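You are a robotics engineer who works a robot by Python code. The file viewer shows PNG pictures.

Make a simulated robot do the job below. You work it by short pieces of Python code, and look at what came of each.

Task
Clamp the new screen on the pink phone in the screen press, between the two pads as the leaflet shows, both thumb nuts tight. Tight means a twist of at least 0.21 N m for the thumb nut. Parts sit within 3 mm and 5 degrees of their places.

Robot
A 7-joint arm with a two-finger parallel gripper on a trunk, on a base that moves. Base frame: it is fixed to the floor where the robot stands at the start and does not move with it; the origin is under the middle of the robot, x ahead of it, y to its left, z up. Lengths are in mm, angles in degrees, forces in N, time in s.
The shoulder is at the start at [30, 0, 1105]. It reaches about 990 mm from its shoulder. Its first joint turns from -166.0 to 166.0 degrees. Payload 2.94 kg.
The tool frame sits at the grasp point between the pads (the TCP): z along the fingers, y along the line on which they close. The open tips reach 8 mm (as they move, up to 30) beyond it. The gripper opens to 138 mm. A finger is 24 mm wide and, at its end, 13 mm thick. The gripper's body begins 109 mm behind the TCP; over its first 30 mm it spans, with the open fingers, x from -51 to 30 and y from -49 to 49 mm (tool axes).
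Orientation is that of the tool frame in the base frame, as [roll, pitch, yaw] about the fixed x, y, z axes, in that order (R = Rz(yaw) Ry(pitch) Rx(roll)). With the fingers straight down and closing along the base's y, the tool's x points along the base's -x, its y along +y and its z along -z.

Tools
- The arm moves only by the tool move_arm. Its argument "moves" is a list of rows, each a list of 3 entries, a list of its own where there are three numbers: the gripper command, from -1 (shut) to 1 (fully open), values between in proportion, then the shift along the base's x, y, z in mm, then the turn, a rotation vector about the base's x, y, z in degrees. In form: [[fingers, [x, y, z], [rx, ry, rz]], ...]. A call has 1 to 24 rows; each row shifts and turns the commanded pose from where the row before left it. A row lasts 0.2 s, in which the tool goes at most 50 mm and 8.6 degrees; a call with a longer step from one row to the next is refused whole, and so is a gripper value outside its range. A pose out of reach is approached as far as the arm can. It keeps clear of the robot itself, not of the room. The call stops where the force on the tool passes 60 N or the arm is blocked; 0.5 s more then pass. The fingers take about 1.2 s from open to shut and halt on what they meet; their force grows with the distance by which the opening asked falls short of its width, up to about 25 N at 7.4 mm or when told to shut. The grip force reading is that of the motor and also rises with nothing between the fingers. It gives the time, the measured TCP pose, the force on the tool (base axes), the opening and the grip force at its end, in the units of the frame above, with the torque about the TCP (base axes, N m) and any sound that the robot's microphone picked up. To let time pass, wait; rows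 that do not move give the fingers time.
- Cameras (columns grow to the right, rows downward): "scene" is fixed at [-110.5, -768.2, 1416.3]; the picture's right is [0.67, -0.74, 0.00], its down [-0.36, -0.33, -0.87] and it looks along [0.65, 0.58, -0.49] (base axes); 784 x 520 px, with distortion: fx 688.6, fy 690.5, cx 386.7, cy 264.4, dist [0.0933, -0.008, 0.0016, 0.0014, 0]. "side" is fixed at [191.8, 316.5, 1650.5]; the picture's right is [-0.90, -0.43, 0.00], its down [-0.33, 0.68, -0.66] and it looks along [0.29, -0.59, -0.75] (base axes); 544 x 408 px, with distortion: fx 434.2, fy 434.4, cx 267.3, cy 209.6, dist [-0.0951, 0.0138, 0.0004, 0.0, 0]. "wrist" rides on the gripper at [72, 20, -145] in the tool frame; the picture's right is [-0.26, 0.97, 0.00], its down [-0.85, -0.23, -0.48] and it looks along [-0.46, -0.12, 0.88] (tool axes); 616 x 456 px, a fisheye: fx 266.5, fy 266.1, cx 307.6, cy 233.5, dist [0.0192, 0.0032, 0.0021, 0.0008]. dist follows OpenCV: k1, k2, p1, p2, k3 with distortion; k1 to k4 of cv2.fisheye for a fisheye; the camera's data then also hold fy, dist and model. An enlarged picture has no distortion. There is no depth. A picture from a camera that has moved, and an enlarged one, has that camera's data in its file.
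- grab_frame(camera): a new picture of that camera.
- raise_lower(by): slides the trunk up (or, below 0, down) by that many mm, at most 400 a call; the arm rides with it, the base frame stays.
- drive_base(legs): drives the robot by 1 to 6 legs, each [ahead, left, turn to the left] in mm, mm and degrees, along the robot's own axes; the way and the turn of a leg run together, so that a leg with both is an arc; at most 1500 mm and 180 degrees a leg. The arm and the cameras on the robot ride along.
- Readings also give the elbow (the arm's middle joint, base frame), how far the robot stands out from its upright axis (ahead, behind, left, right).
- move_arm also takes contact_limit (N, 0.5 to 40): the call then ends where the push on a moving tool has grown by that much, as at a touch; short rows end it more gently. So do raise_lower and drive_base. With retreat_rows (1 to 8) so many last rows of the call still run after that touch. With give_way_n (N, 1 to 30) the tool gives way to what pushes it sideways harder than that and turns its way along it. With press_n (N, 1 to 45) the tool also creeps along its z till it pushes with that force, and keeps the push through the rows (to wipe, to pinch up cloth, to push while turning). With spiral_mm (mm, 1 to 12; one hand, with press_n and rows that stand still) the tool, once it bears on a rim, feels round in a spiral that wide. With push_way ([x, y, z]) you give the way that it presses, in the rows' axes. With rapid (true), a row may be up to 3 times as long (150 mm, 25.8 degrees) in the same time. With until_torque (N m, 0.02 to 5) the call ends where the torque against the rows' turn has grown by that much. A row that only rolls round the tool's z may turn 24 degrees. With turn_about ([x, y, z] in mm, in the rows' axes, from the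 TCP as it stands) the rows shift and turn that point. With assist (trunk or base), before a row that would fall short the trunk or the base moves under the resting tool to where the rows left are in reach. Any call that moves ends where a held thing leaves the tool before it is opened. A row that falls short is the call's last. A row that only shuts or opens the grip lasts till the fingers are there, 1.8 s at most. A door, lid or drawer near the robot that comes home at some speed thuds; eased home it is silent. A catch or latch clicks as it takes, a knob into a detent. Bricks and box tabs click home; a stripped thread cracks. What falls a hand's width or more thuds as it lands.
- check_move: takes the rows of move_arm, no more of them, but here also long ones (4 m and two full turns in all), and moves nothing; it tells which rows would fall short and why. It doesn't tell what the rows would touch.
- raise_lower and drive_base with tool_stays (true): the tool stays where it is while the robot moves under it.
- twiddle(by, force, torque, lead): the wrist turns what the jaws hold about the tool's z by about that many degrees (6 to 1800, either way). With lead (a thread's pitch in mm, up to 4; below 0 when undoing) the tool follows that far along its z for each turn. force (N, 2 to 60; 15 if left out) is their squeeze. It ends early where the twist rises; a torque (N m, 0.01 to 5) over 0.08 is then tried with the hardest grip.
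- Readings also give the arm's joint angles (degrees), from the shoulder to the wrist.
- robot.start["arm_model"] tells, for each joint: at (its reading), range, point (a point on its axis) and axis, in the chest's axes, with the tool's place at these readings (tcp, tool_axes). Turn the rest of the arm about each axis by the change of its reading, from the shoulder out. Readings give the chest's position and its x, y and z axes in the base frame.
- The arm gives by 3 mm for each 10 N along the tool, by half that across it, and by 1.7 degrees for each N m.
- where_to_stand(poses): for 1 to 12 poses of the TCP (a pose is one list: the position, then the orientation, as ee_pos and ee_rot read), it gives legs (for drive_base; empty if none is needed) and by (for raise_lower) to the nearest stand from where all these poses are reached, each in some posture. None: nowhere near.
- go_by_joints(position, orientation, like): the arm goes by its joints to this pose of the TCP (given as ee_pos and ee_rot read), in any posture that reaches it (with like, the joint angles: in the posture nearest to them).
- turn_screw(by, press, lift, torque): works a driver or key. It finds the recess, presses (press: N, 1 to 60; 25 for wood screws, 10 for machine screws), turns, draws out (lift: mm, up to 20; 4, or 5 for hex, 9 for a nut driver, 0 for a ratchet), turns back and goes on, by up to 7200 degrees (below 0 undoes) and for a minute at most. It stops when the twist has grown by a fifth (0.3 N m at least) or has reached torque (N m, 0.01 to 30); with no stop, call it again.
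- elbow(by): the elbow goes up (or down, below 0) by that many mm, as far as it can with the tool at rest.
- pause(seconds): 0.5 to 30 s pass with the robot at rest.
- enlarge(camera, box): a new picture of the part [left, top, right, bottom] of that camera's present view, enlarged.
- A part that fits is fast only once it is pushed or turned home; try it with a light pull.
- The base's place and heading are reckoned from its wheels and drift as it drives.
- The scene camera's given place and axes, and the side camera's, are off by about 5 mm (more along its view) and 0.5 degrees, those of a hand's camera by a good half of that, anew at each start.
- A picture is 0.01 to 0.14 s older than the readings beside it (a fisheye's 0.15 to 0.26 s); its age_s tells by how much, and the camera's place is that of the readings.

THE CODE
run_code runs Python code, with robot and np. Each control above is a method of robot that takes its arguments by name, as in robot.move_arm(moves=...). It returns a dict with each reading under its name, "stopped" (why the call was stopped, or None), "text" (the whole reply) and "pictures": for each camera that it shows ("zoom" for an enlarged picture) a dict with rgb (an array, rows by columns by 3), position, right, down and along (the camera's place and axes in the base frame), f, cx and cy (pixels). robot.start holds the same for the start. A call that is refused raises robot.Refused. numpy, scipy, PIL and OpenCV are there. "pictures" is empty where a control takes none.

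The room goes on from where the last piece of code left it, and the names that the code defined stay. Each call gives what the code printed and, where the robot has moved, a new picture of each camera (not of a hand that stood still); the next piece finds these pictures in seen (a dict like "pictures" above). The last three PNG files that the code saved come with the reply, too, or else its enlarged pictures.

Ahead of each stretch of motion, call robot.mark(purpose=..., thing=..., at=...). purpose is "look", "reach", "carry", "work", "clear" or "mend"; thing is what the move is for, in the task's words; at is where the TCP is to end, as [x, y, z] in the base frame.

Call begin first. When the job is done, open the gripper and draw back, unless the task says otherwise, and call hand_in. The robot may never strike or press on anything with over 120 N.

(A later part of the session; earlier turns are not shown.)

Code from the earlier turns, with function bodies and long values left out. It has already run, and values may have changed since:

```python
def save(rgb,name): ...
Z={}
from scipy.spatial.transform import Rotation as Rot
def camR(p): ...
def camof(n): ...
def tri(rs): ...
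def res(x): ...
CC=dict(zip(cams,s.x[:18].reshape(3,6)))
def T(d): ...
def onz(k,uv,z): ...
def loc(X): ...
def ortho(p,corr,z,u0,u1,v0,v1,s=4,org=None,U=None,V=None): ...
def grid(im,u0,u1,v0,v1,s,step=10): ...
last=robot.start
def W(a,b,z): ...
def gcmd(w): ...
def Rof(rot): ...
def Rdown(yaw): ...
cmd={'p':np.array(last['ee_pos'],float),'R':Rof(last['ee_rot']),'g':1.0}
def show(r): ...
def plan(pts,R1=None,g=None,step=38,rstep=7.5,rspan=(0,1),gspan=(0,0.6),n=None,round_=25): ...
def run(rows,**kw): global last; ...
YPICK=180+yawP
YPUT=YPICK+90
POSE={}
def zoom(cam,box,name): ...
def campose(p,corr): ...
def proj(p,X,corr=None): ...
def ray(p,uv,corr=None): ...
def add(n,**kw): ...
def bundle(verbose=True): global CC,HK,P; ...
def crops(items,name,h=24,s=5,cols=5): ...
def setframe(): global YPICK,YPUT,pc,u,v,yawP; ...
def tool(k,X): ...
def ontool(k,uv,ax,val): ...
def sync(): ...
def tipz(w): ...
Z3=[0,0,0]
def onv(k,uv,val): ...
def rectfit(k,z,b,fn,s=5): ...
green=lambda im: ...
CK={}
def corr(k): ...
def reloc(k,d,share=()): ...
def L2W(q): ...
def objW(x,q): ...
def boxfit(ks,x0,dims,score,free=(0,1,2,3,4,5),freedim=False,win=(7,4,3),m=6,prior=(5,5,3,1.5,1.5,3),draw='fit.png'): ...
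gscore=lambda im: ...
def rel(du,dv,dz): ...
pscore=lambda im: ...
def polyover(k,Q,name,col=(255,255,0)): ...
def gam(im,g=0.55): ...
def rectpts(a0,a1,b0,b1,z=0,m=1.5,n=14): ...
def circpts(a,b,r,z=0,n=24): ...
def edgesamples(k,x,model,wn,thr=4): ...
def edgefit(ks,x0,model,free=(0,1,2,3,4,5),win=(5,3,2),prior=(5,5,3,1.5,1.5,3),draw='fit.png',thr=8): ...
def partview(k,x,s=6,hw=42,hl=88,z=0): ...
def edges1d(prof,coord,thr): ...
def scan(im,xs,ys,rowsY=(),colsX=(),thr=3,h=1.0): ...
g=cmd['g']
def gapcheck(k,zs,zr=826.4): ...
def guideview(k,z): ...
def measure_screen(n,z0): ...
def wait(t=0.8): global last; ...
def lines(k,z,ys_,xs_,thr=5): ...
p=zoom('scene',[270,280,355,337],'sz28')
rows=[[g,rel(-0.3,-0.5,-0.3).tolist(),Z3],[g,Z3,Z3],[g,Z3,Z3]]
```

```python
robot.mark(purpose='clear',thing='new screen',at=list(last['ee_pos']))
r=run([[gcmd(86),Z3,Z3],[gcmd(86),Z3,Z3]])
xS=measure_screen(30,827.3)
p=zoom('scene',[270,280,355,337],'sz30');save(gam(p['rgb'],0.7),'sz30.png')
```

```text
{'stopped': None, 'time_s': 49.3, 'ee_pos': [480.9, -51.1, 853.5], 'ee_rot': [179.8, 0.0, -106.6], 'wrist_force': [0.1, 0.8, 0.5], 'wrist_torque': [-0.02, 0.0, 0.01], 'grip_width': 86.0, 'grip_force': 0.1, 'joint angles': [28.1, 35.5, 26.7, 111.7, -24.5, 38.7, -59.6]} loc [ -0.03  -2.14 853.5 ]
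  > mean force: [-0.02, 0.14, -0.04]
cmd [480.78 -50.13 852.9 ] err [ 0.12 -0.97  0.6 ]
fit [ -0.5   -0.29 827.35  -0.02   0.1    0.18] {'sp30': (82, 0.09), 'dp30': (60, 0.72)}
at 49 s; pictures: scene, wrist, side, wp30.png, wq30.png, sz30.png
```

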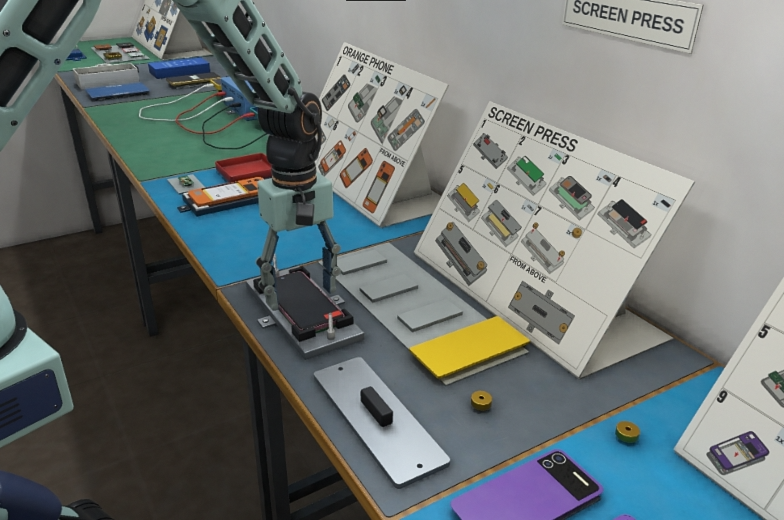

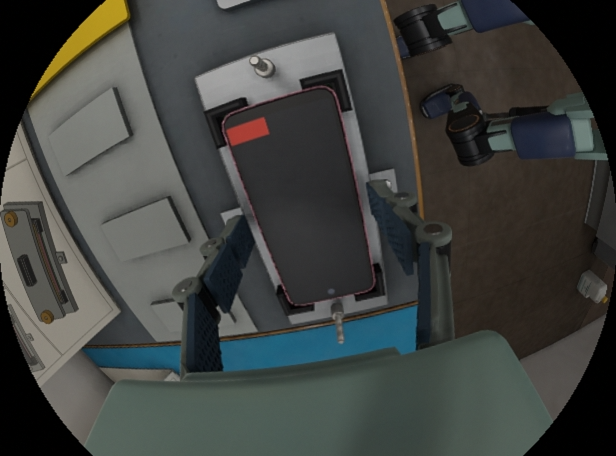

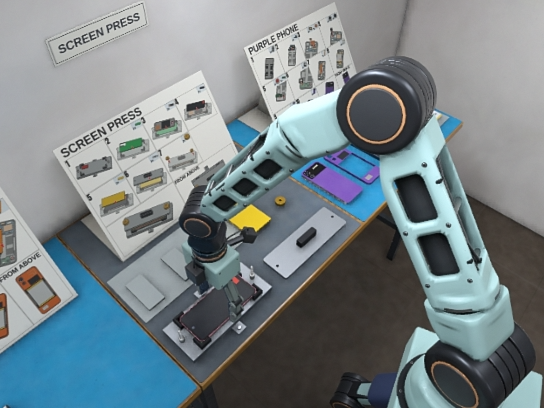

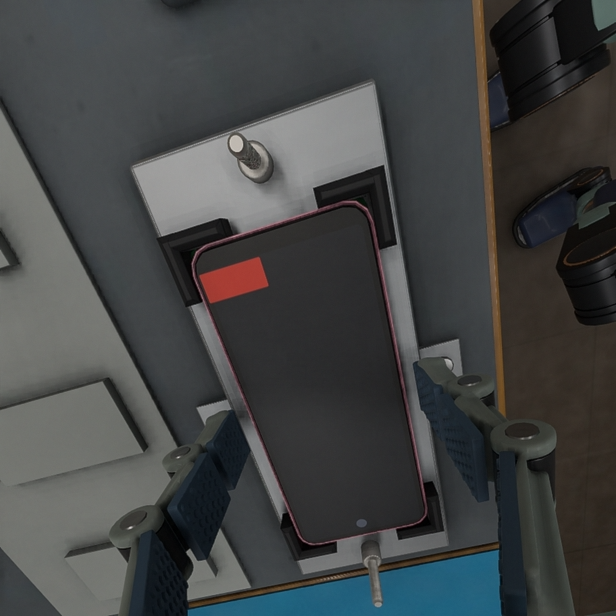

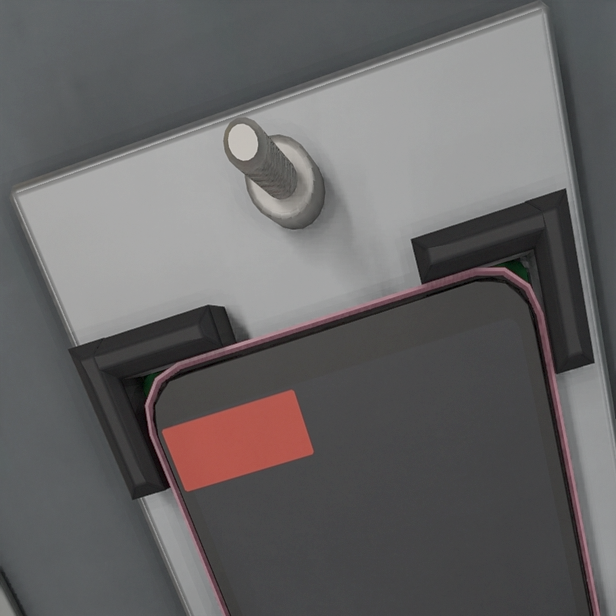

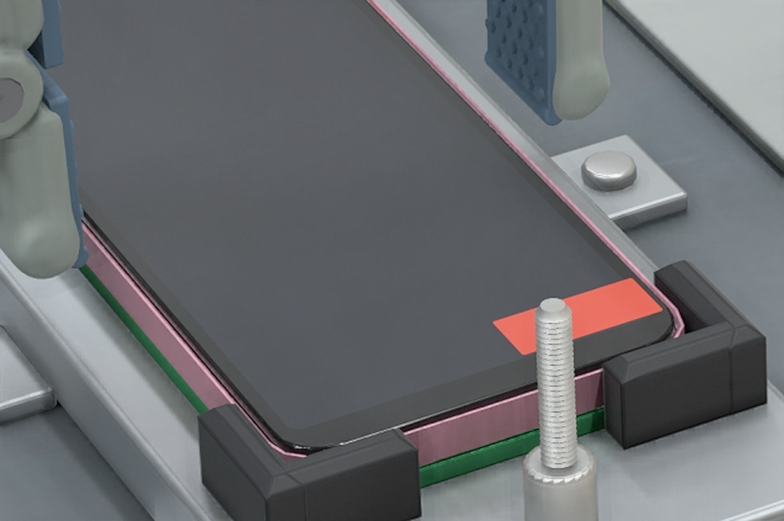

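```python
yscore=lambda im:np.clip(((np.minimum(im[...,0],im[...,1]*1.15)-im[...,2])/(im[...,0]+15)-0.1)/0.55,0,1)
p=zoom('scene',[400,300,540,393],'sy');p=zoom('side',[195,180,280,244],'dy')
xY=boxfit(['sy','dy','wr'],[166.3,-222,816,0,0,-90],(75.5,165.4,5),yscore,freedim=True,draw=None)
tgt=W(xY[0],xY[1],858)
c=loc(cmd['p'])
rows=plan([W(c[0],c[1],898),W(xY[0],xY[1],895),tgt],Rdown(YPICK+xY[5]+90),gcmd(87),step=36,rstep=8,rspan=(0.12,0.88),round_=28)
robot.mark(purpose='reach',thing='yellow pad',at=tgt.tolist())
r=run(rows)
p=zoom('wrist',[190,50,420,310],'wf31')
x=boxfit(['wf31'],xY[:6],(xY[6],xY[7],5),yscore,free=(0,1,2,5))
```

```text
fit [ 167.64 -223.5   815.93   -0.03    0.64  -89.7    76.68  165.57] n 218
   sy {(0, -1): (38, 0.0), (1, 1): (16, 0.2), (1, -1): (16, -0.2)}
   dy {(0, 1): (17, 0.2), (0, -1): (11, 0.5), (1, -1): (12, 0.8)}
   wr {(0, 1): (38, -0.2), (0, -1): (38, -0.2), (1, 1): (16, -0.7), (1, -1): (16, -0.6)}
{'stopped': None, 'time_s': 52.7, 'ee_pos': [575.2, -313.1, 857.0], 'ee_rot': [-179.9, 0.0, 163.3], 'wrist_force': [0.9, 0.0, -0.4], 'wrist_torque': [0.03, 0.01, -0.05], 'grip_width': 86.0, 'grip_force': 0.0, 'joint angles': [32.4, 54.9, 4.7, 66.9, -4.6, 58.5, -10.6]} loc [ 166.78 -225.09  857.  ]
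cmd [ 576.49 -311.83  858.  ] err [-1.29 -1.27 -1.  ]
fit [ 167.43 -226.14  815.32   -0.03    0.64  -89.78   76.68  165.57] n 108
   wf31 {(0, 1): (38, 0.4), (0, -1): (38, 0.3), (1, 1): (16, -1.5), (1, -1): (16, -0.3)}
at 53 s; pictures: scene, wrist, side, dy.png, wf31.png, fit.png
```

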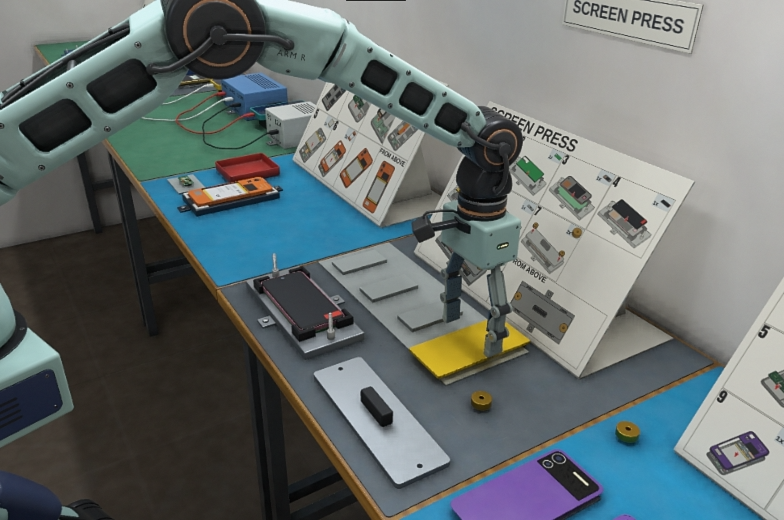

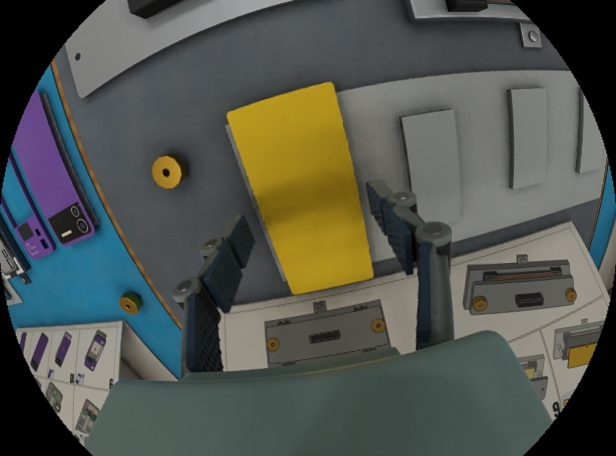

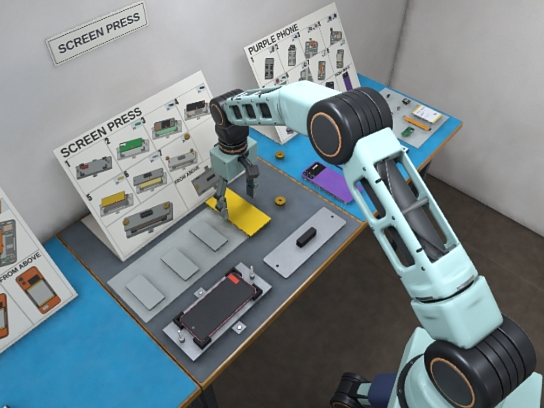

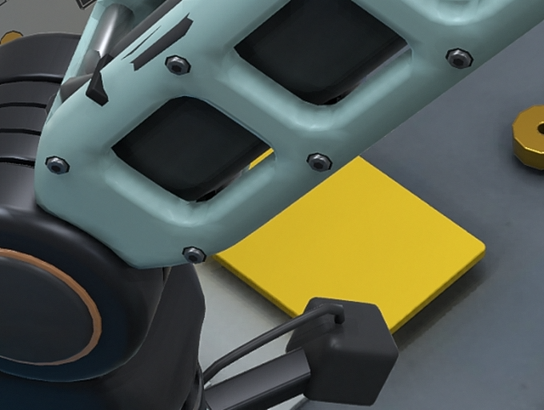

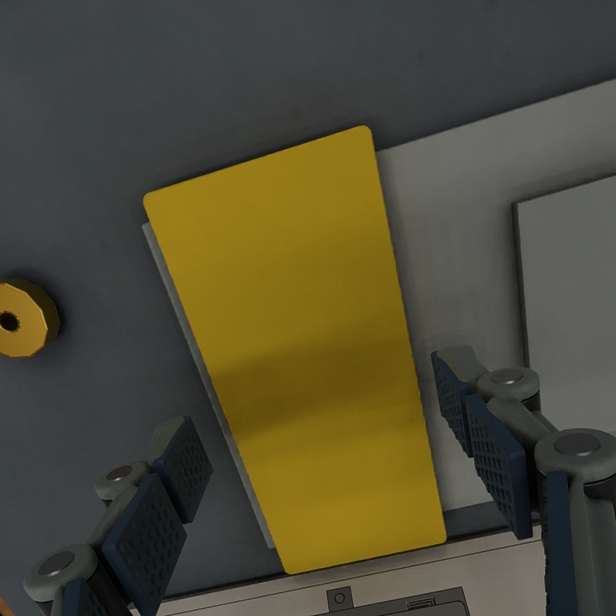

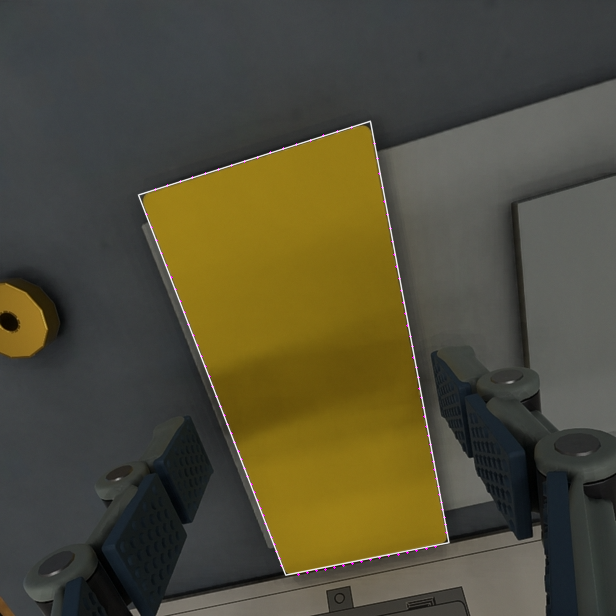

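```python
ts=[];rs=[]
seenp=set()
for k in Z:
    if k[0]=='w' and tuple(POSE[k][0]) not in seenp:
        seenp.add(tuple(POSE[k][0]));R,c=campose(Z[k],CC['wrist']);ts.append(R@(POSE[k][0]-c));rs.append(Rot.from_matrix(R)*POSE[k][1])
ts=np.array(ts);TF=ts.mean(0);RF=Rot.concatenate(rs).mean();print(len(ts),TF,ts.std(0),np.degrees((Rot.concatenate(rs)*RF.inv()).as_rotvec()).std(0))
def handof(k):
    R,c=campose(Z[k],corr(k));return c+TF@R,Rot.from_matrix(R.T)*RF
def intool(k,X): p0,R0=handof(k);return R0.inv().apply(X-p0)
for k,q in (('wf3',(165.3,83.4,815.3)),('wf6',(166.6,83.0,815.3)),('wf13',(166.11,-18.58,820.6)),('wf20',(166.3,-121.25,813.3)),('wf31',x[:3])):
    print(k,intool(k,L2W(q)),loc(handof(k)[0]))
```

```text
26 [  0.53  -2.16 162.83] [0.96 0.78 0.95] [0.07 0.08 0.09]
wf3 [ 2.26 -0.6  20.88] [167.63  84.06 836.17]
wf6 [-0.48 -0.6  19.74] [166.09  83.66 835.03]
wf13 [ 0.04 -0.31 16.16] [166.17 -18.17 836.76]
wf20 [-2.07 -0.48 19.24] [ 164.29 -120.72  832.54]
wf31 [-0.19  0.56 41.63] [ 167.38 -226.6   856.96]
at 53 s; pictures: none, as the robot has not moved
```

```python
tgt=cmd['p']+rel(0,0.4,-23.5)
rows=plan([tgt],None,gcmd(83),step=10)+[[gcmd(69),Z3,Z3]]
robot.mark(purpose='reach',thing='yellow pad',at=tgt.tolist())
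r=run(rows)
p=zoom('wrist',[190,50,420,310],'wf32');p=zoom('scene',[400,300,540,393],'sf32')
x=boxfit(['wf32'],xY[:6],(76,165.5,5),yscore,free=(0,1,2,5),draw=None);print(intool('wf32',L2W(x[:3])))
```

```text
{'stopped': None, 'time_s': 54.6, 'ee_pos': [575.8, -312.0, 833.7], 'ee_rot': [-179.9, 0.0, 163.3], 'wrist_force': [0.2, 0.4, 0.6], 'wrist_torque': [-0.03, -0.02, 0.0], 'grip_width': 75.5, 'grip_force': 19.3, 'joint angles': [32.2, 56.9, 4.5, 67.2, -4.6, 56.2, -10.5]} loc [ 167.03 -223.87  833.7 ]
cmd [ 576.6  -311.44  834.5 ] err [-0.8  -0.56 -0.8 ]
fit [ 166.61 -225.12  816.87   -0.03    0.64  -89.63   76.    165.5 ] n 106
   wf32 {(0, 1): (38, -0.1), (0, -1): (37, -0.2), (1, 1): (15, 0.3), (1, -1): (16, 0.0)}
[ 0.37 -0.61 16.57]
at 55 s; pictures: scene, wrist, side, wf32.png, sf32.png
```

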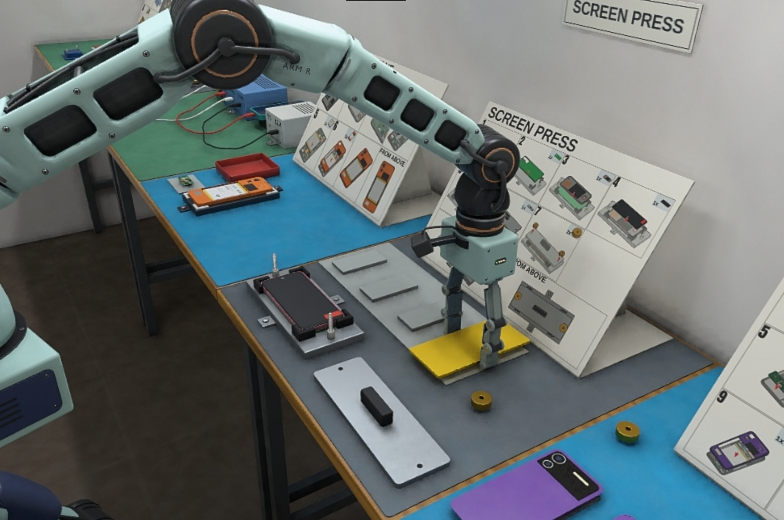

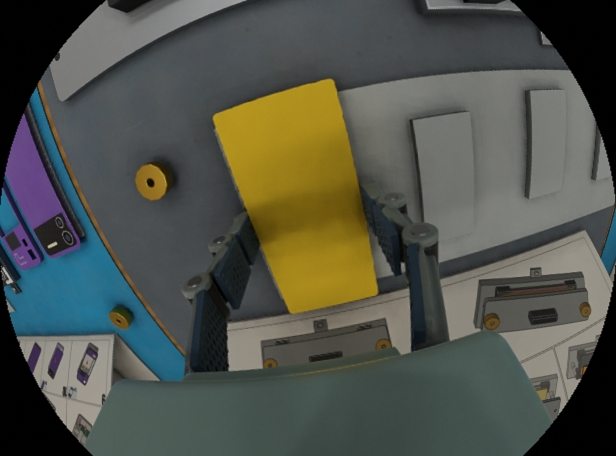

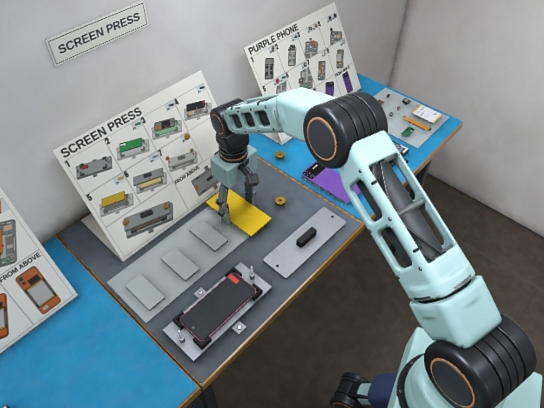

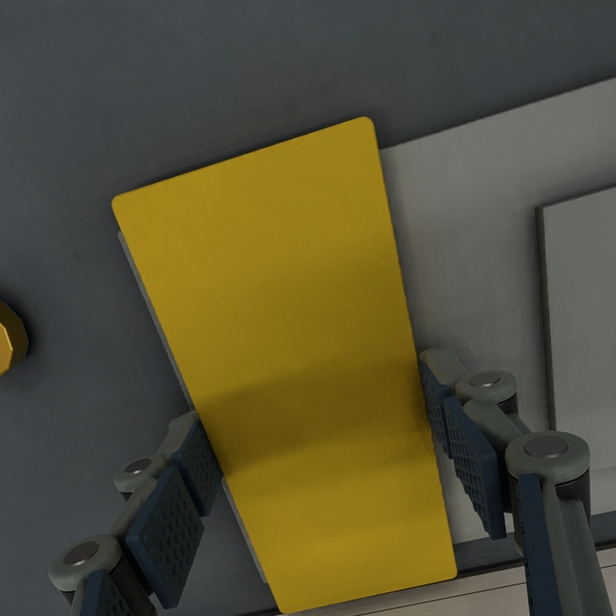

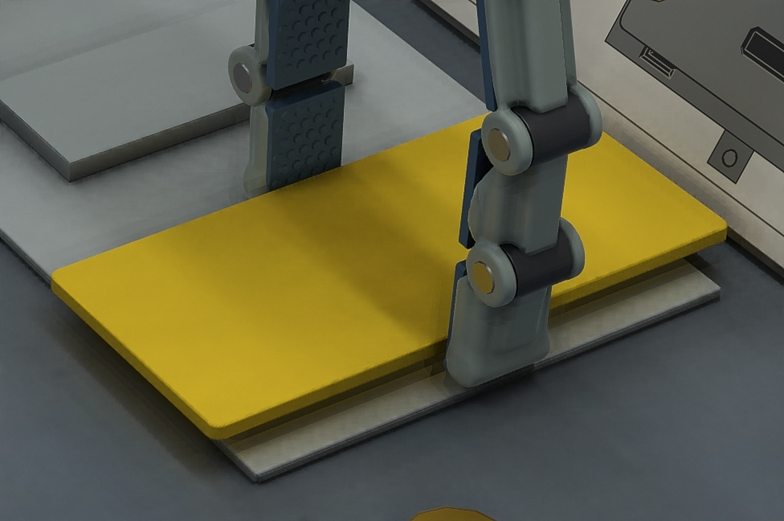

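```python
tgt=W(0.0,-0.3,859)
c=loc(cmd['p'])
rows=plan([W(c[0],c[1],897),W(0,-0.3,901),tgt],Rdown(YPUT),step=30,rstep=7.0,rspan=(0.18,0.82),round_=26)+[[cmd['g'],Z3,Z3]]
robot.mark(purpose='carry',thing='yellow pad',at=tgt.tolist())
r=run(rows)
def measure_pad(n,x0):
    p=zoom('scene',[245,255,375,355],f'sp{n}');p=zoom('side',[160,262,275,352],f'dp{n}');p=zoom('wrist',[170,20,430,340],f'wp{n}')
    return boxfit([f'sp{n}',f'dp{n}'],x0,(75.7,165.5,4.7),yscore)
x=measure_pad(33,[0,0,842,0,0,0])
```

```text
{'stopped': None, 'time_s': 59.3, 'ee_pos': [481.6, -51.8, 858.8], 'ee_rot': [-179.9, -0.1, -107.2], 'wrist_force': [0.3, 0.2, 0.0], 'wrist_torque': [0.01, 0.01, 0.01], 'grip_width': 75.5, 'grip_force': 19.5, 'joint angles': [26.9, 34.4, 25.4, 111.8, -23.0, 38.6, -60.0]} loc [  0.84  -2.6  858.8 ]
cmd [481.47 -49.35 859.  ] err [ 0.13 -2.45 -0.2 ]
fit [  0.4   -1.3  841.36  -0.1   -1.21  -0.42  75.7  165.5 ] n 157
   sp33 {(0, 1): (37, 0.3), (0, -1): (18, -0.4), (1, 1): (10, -0.1), (1, -1): (14, 0.0)}
   dp33 {(0, 1): (23, -1.3), (0, -1): (28, 0.3), (1, 1): (15, 0.1), (1, -1): (12, -0.0)}
at 59 s; pictures: scene, wrist, side, dp33.png, wp33.png, fit.png
```

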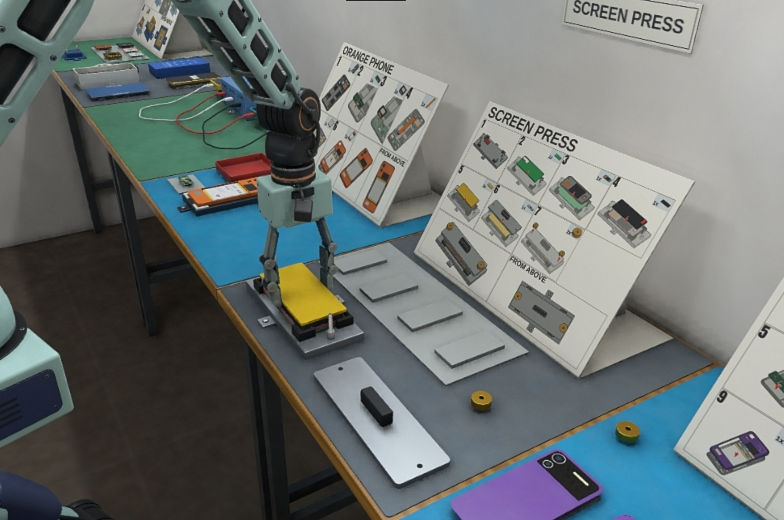

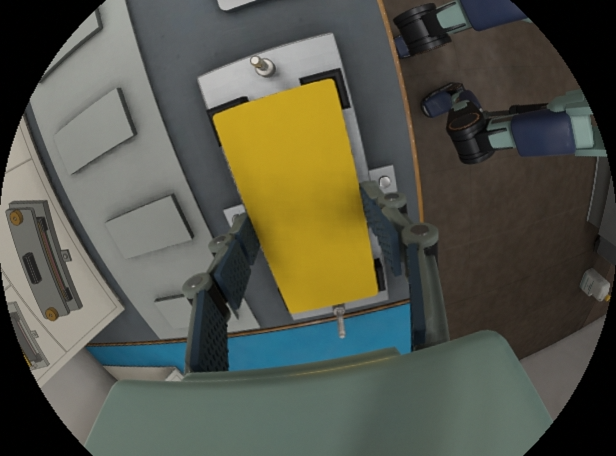

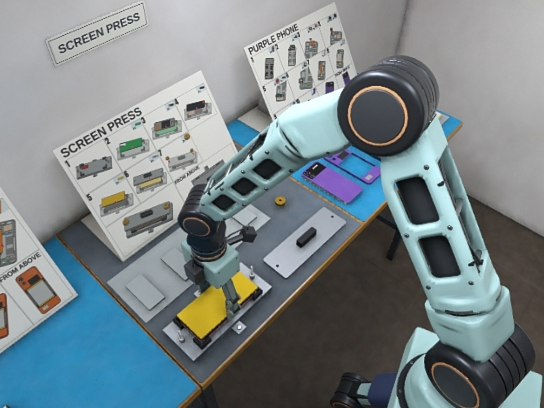

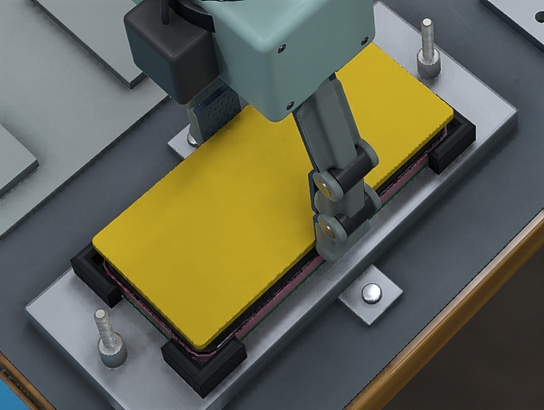

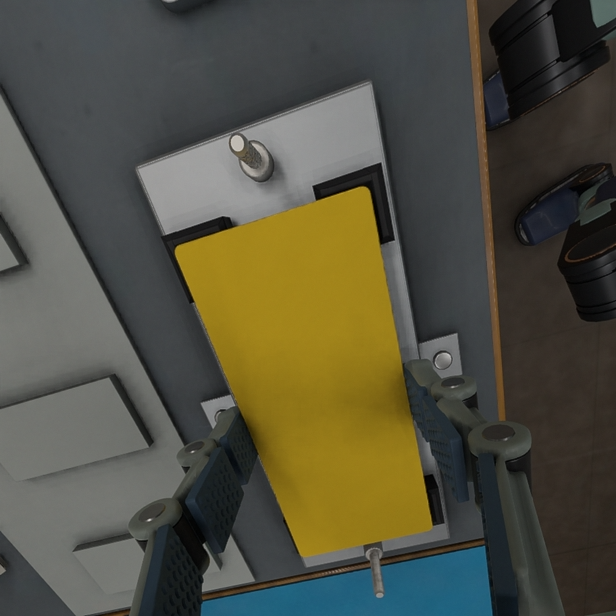

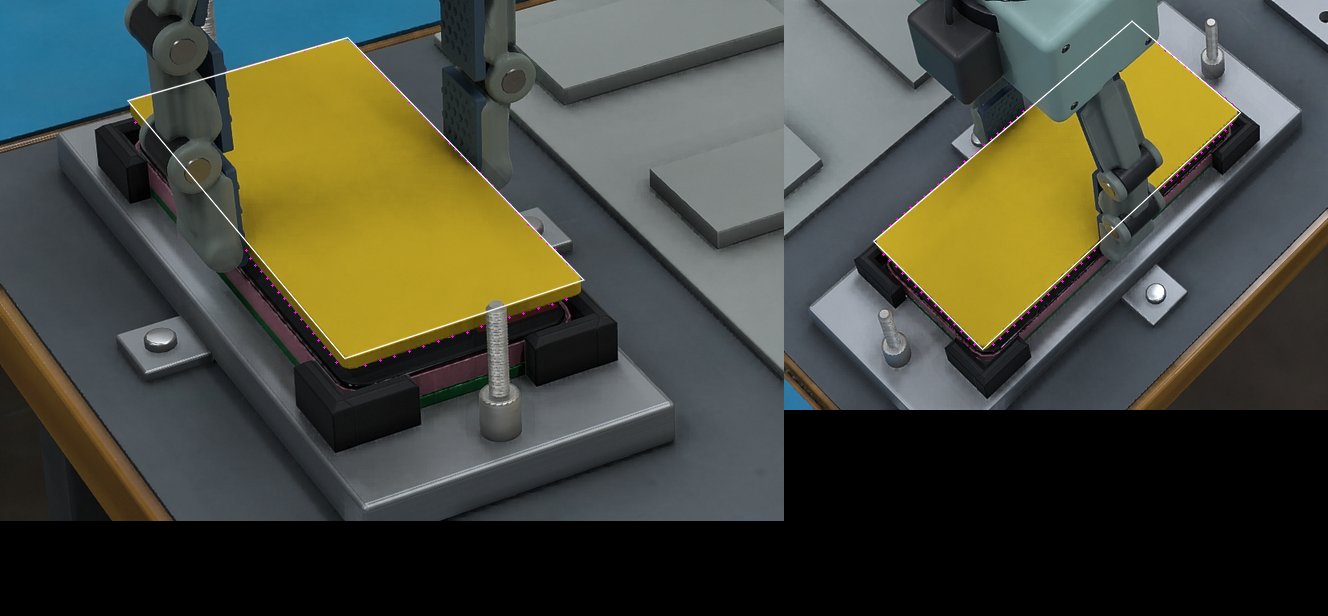

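```python
g=cmd['g']
rows=[[g,rel(-0.4,0.2,-2.5).tolist(),[0,0,0.5]],[g,[0,0,-2],Z3]]+[[g,[0,0,-1.2],Z3]]*4
robot.mark(purpose='carry',thing='yellow pad',at=W(0,-1,851).tolist())
r=run(rows,contact_limit=3)
x=measure_pad(34,[0,-0.3,841.4+last['ee_pos'][2]-858.8,0,-1,0])
```

```text
{'stopped': "stopped in row 6: the force on the tool changed by as much as was asked; the commanded pose now lies on the row's line, as far along as the tool got", 'time_s': 61.1, 'ee_pos': [480.8, -50.7, 853.5], 'ee_rot': [-179.9, 0.0, -106.7], 'wrist_force': [0.3, -0.1, 0.0], 'wrist_torque': [0.0, 0.02, 0.0], 'grip_width': 75.5, 'grip_force': 19.1, 'joint angles': [26.6, 35.0, 25.0, 112.1, -23.6, 37.7, -59.9]} loc [ -0.25  -1.78 853.5 ]
  > stopped in row 6: the force on the tool changed by as much as was asked; the commanded pose now lies on the row's line, as far along as the tool got
cmd [480.8 -50.7 853.5] err [0. 0. 0.]
fit [ -0.48  -1.14 834.99  -0.06  -1.1    0.04  75.7  165.5 ] n 157
   sp34 {(0, 1): (38, 0.3), (0, -1): (18, -0.5), (1, 1): (9, -0.0), (1, -1): (13, 0.0)}
   dp34 {(0, 1): (23, -0.8), (0, -1): (29, 0.4), (1, 1): (15, 0.1), (1, -1): (12, 0.1)}
at 61 s; pictures: scene, wrist, side, dp34.png, wp34.png, fit.png
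```

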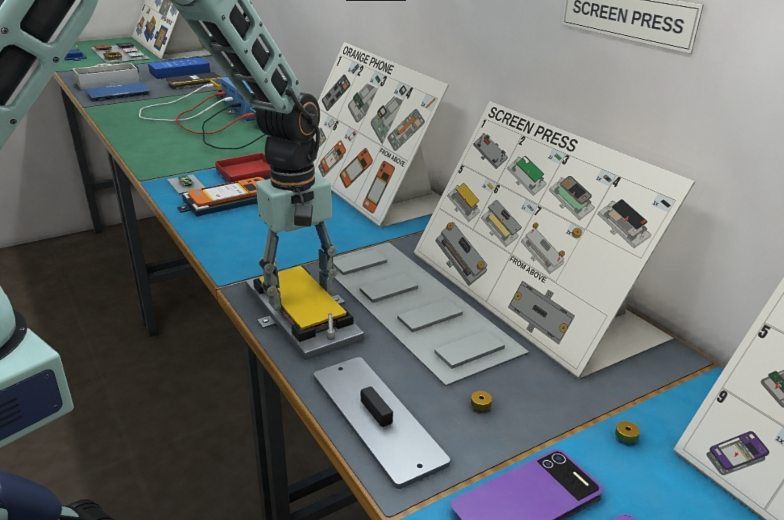

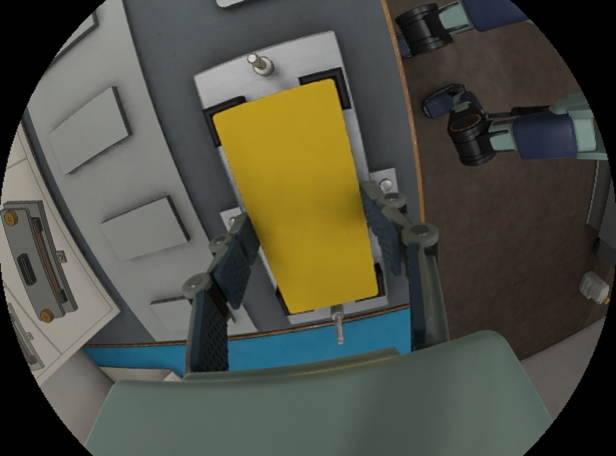

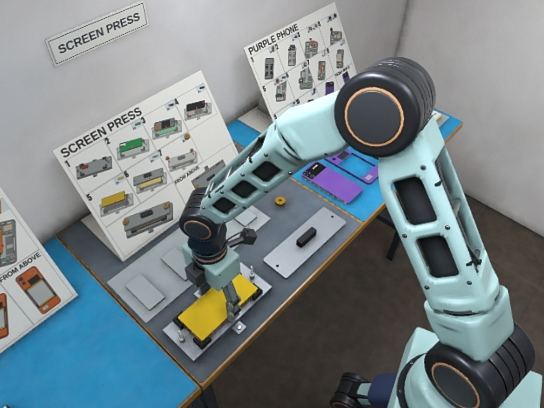

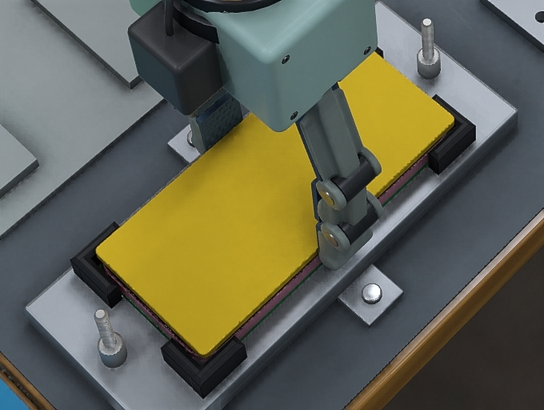

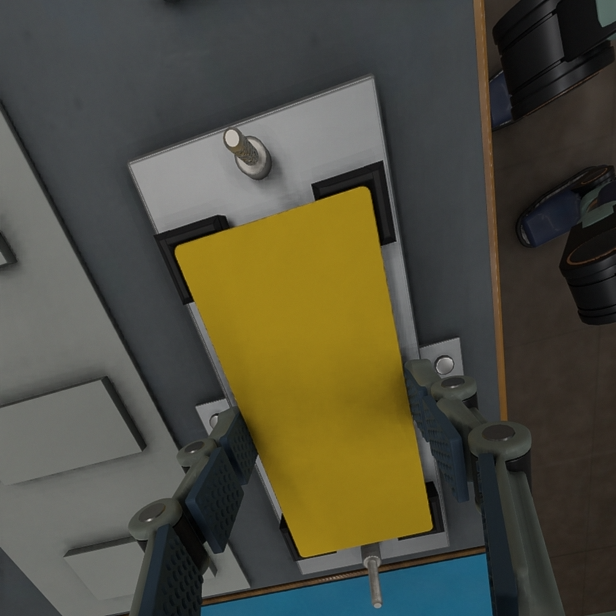

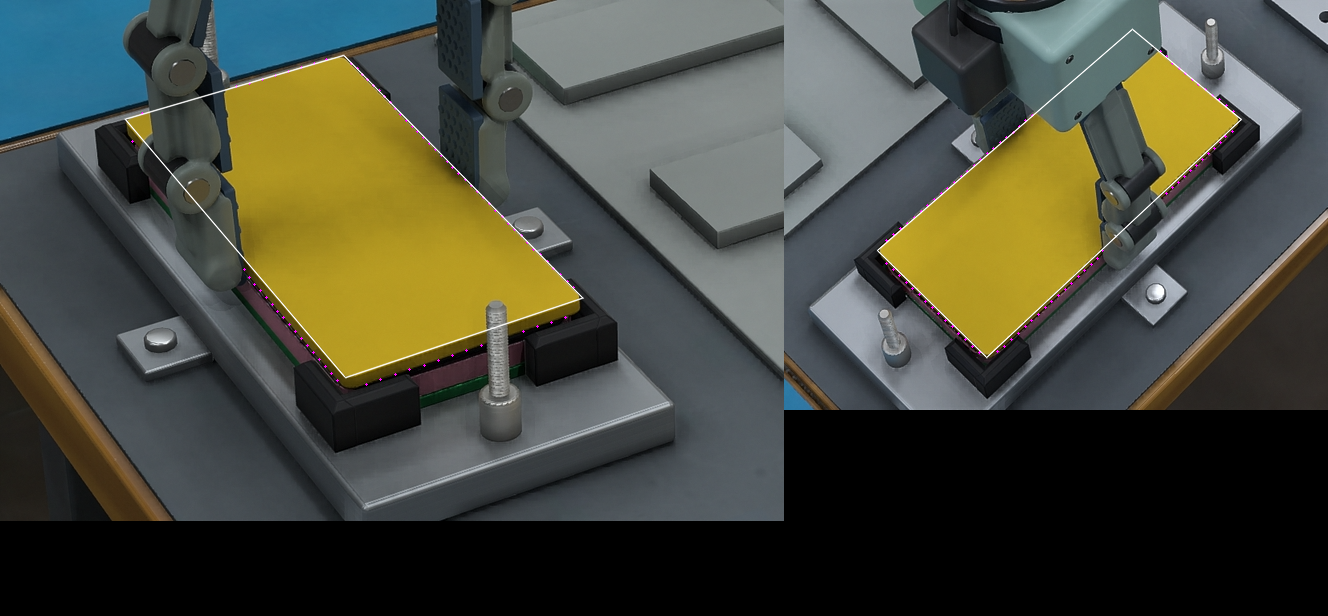

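```python
rows=[[g,rel(0.15,0.4,0).tolist(),Z3],[g,Z3,Z3]]
r=run(rows)
p=zoom('scene',[245,255,375,355],'sp35');p=zoom('side',[160,262,275,352],'dp35')
x=boxfit(['sp35','dp35'],[0,-0.5,835,0,-1,0],(75.7,165.5,4.7),yscore,draw=None)
if abs(x[1]+0.3)<0.7 and abs(x[0])<0.9:
    robot.mark(purpose='clear',thing='yellow pad',at=list(last['ee_pos']))
    r=run([[gcmd(87),Z3,Z3],[gcmd(87),Z3,Z3]])
    x=measure_pad(36,[0,-0.3,832.2,0,0,0])
```

```text
{'stopped': None, 'time_s': 61.7, 'ee_pos': [481.2, -48.6, 853.1], 'ee_rot': [-179.9, 0.0, -106.7], 'wrist_force': [-0.5, -0.5, -0.3], 'wrist_torque': [-0.01, -0.02, -0.02], 'grip_width': 75.5, 'grip_force': 19.5, 'joint angles': [26.4, 34.9, 25.1, 112.1, -23.6, 37.9, -59.8]} loc [ -0.48   0.34 853.1 ]
cmd [481.06 -50.36 853.5 ] err [ 0.14  1.76 -0.4 ]
fit [ -1.13   0.3  836.15   0.06  -0.99   0.08  75.7  165.5 ] n 157
   sp35 {(0, 1): (37, 0.2), (0, -1): (19, -0.5), (1, 1): (9, -0.1), (1, -1): (13, 0.2)}
   dp35 {(0, 1): (23, -0.8), (0, -1): (29, 0.6), (1, 1): (15, 0.2), (1, -1): (12, 0.4)}
at 62 s; pictures: scene, wrist, side, sp35.png, dp35.png
```

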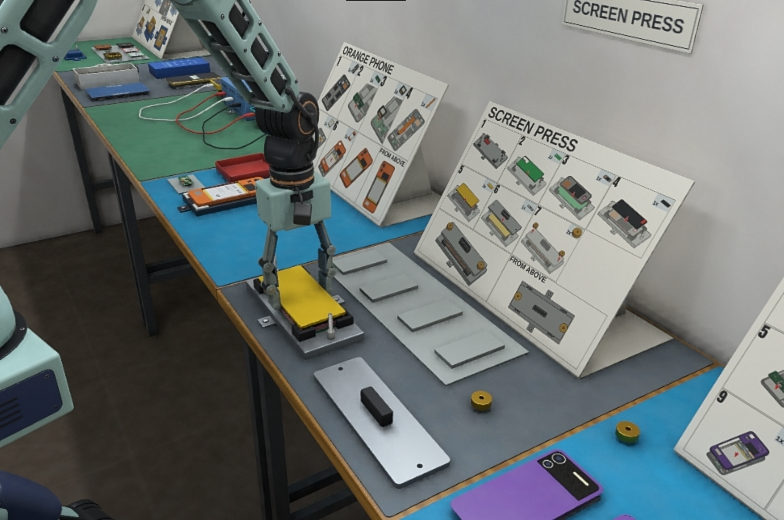

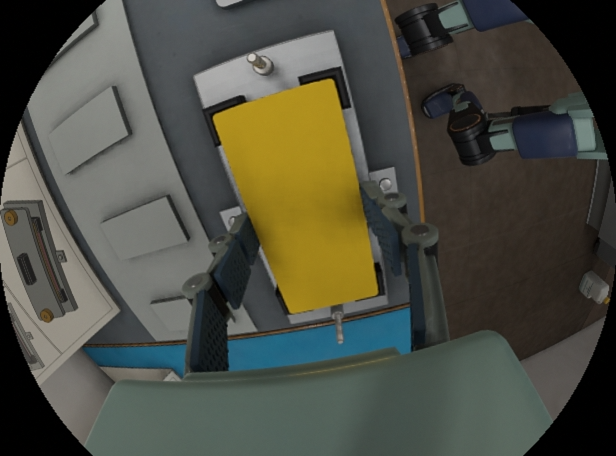

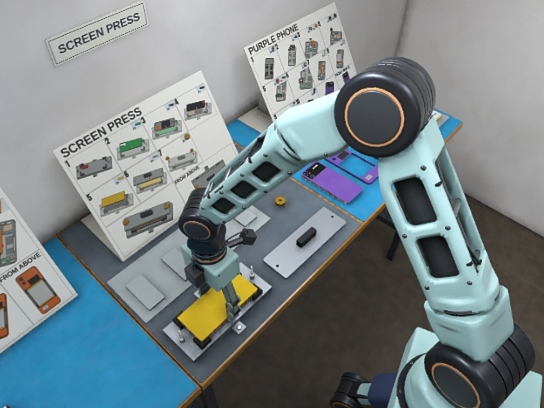

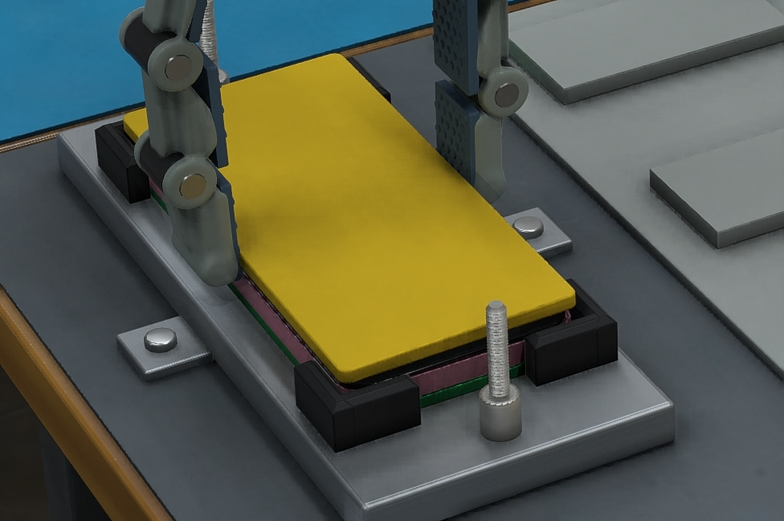

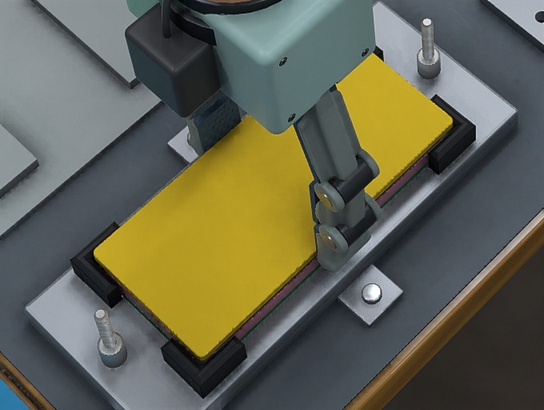

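```python
rows=[[g,rel(0.4,-0.1,-1.0).tolist(),Z3],[g,Z3,Z3]]
r=run(rows)
p=zoom('scene',[245,255,375,355],'sp35');p=zoom('side',[160,262,275,352],'dp35')
x=boxfit(['sp35','dp35'],[0,-0.5,835,0,-1,0],(75.7,165.5,4.7),yscore,draw=None)
if abs(x[1]+0.3)<0.9 and abs(x[0])<1.0:
    robot.mark(purpose='clear',thing='yellow pad',at=list(last['ee_pos']))
    r=run([[gcmd(87),Z3,Z3],[gcmd(87),Z3,Z3]])
    x=measure_pad(36,[0,-0.3,832.2,0,0,0])
```

```text
{'stopped': None, 'time_s': 62.1, 'ee_pos': [480.3, -49.8, 852.1], 'ee_rot': [-179.9, 0.0, -106.7], 'wrist_force': [-0.5, -0.7, 1.8], 'wrist_torque': [-0.01, -0.04, 0.0], 'grip_width': 75.5, 'grip_force': 19.4, 'joint angles': [26.5, 35.1, 25.1, 112.0, -23.6, 37.8, -59.8]} loc [ -0.99  -1.07 852.1 ]
cmd [481.41 -50.57 852.5 ] err [-1.11  0.77 -0.4 ]
fit [ -0.55  -0.06 835.38   0.18  -1.08   0.11  75.7  165.5 ] n 158
   sp35 {(0, 1): (38, 0.4), (0, -1): (19, -0.5), (1, 1): (9, -0.2), (1, -1): (13, 0.1)}
   dp35 {(0, 1): (23, -0.7), (0, -1): (29, 0.7), (1, 1): (15, 0.1), (1, -1): (12, 0.2)}
{'stopped': None, 'time_s': 63.3, 'ee_pos': [480.6, -48.4, 851.2], 'ee_rot': [-179.9, 0.0, -106.7], 'wrist_force': [-0.4, 0.4, 0.1], 'wrist_torque': [0.01, -0.02, 0.01], 'grip_width': 87.0, 'grip_force': 0.2, 'joint angles': [26.4, 35.2, 25.0, 112.1, -23.7, 37.6, -59.7]} loc [ -1.11   0.36 851.2 ]
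  > mean force: [-0.6, 0.02, 0.96]
cmd [481.41 -50.57 852.5 ] err [-0.81  2.17 -1.3 ]
fit [ -0.38  -0.02 832.34  -0.07   0.32  -0.19  75.7  165.5 ] n 162
   sp36 {(0, 1): (38, 0.4), (0, -1): (21, -0.4), (1, 1): (10, -0.1), (1, -1): (13, 0.4)}
   dp36 {(0, 1): (23, -0.6), (0, -1): (30, 0.7), (1, 1): (15, 0.2), (1, -1): (12, 0.5)}
at 63 s; pictures: scene, wrist, side, dp36.png, wp36.png, fit.png
```

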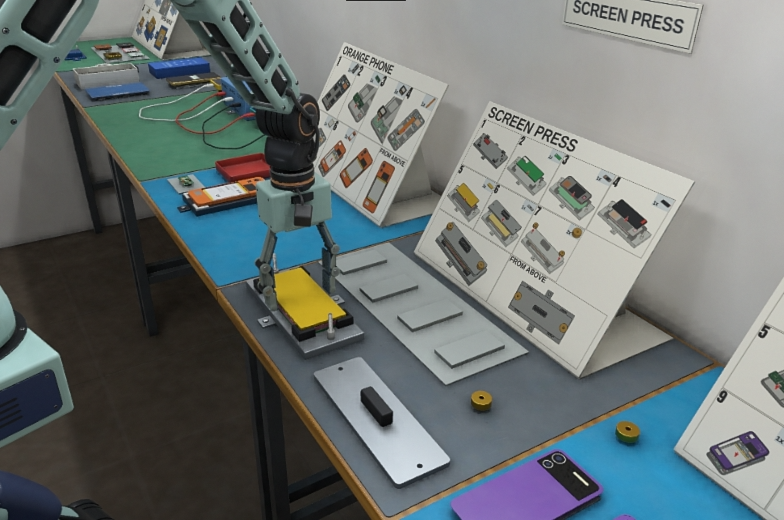

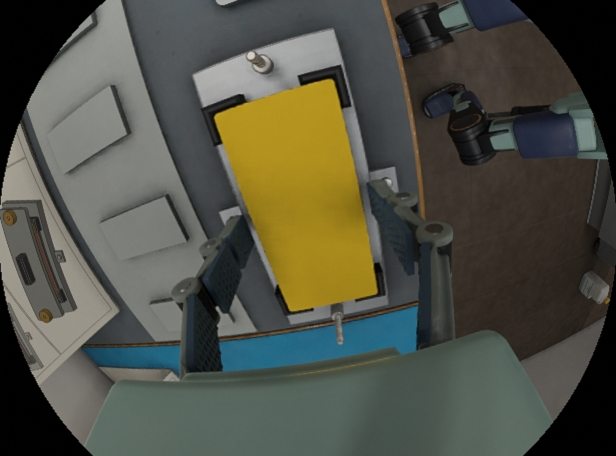

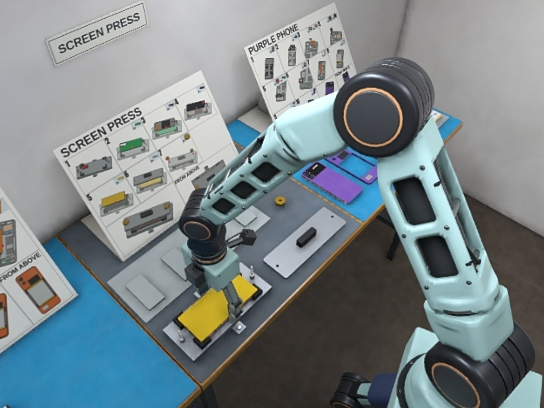

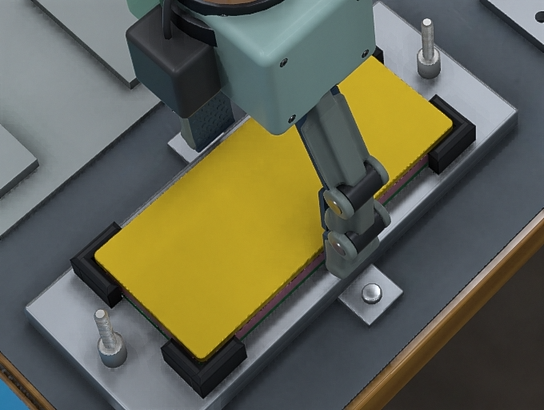

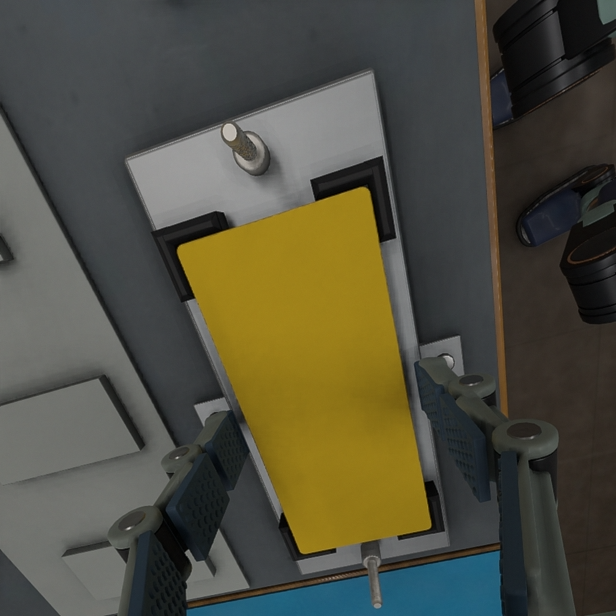

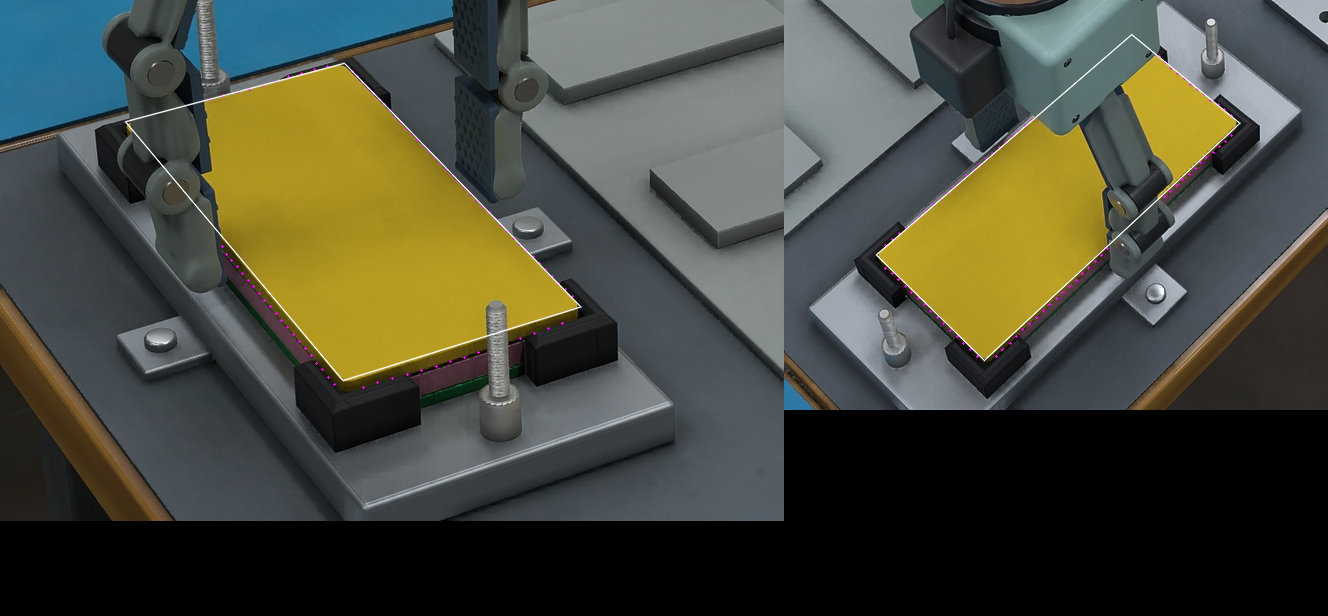

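```python
xPL=np.array([-20.1,-273.5,808.9,0,0,-0.9])
ims=[]
for k in ['spl','dpl','wpl']:
    ims.append(gam(partview(k,xPL,s=3,hw=50,hl=125)[0],0.7))
for k in ['spl','dpl','wpl']:
    ims.append(gam(partview(k,xPL,s=3,hw=30,hl=125,z=18)[0],0.5))
save(np.hstack(ims),'o1.png')
p=zoom('scene',[345,378,410,430],'sh');save(gam(p['rgb'],0.55),'sh.png')
p=zoom('scene',[322,355,362,382],'sho')
im,xs,ys=partview('wpl',xPL,s=6,hw=50,hl=125);scan(im,xs,ys,(104,60,-104),(0,25),thr=4,h=0.5)
```

```text
y 104 [(-42.47, 7), (-37.98, 46), (-36.83, 7), (-4.65, 7), (-3.49, 46), (3.44, 42), (4.7, 6), (37.72, 34)]
y 60 [(-42.55, 5), (-37.85, 44), (37.98, 29)]
y -104 [(-42.16, 5), (-37.38, 38), (-36.17, 5), (-3.99, 5), (-2.99, 43), (-1.81, 4), (4.23, 38), (5.31, 7), (37.05, 4), (38.38, 26)]
x 0 [(116.41, 5), (115.16, 40), (113.95, 4), (106.8, 48), (105.61, 4), (100.91, 4), (99.72, 49), (98.49, 4), (29.56, 33), (-31.86, 35), (-99.69, 4), (-100.94, 45), (-102.15, 5), (-107.99, 44), (-109.16, 5), (-116.25, 32), (-117.41, 4)]
x 25 [(116.22, 5), (115.16, 39), (114.14, 6), (-116.2, 32), (-117.33, 6)]
at 63 s; pictures: o1.png, sh.png, sho.png
```

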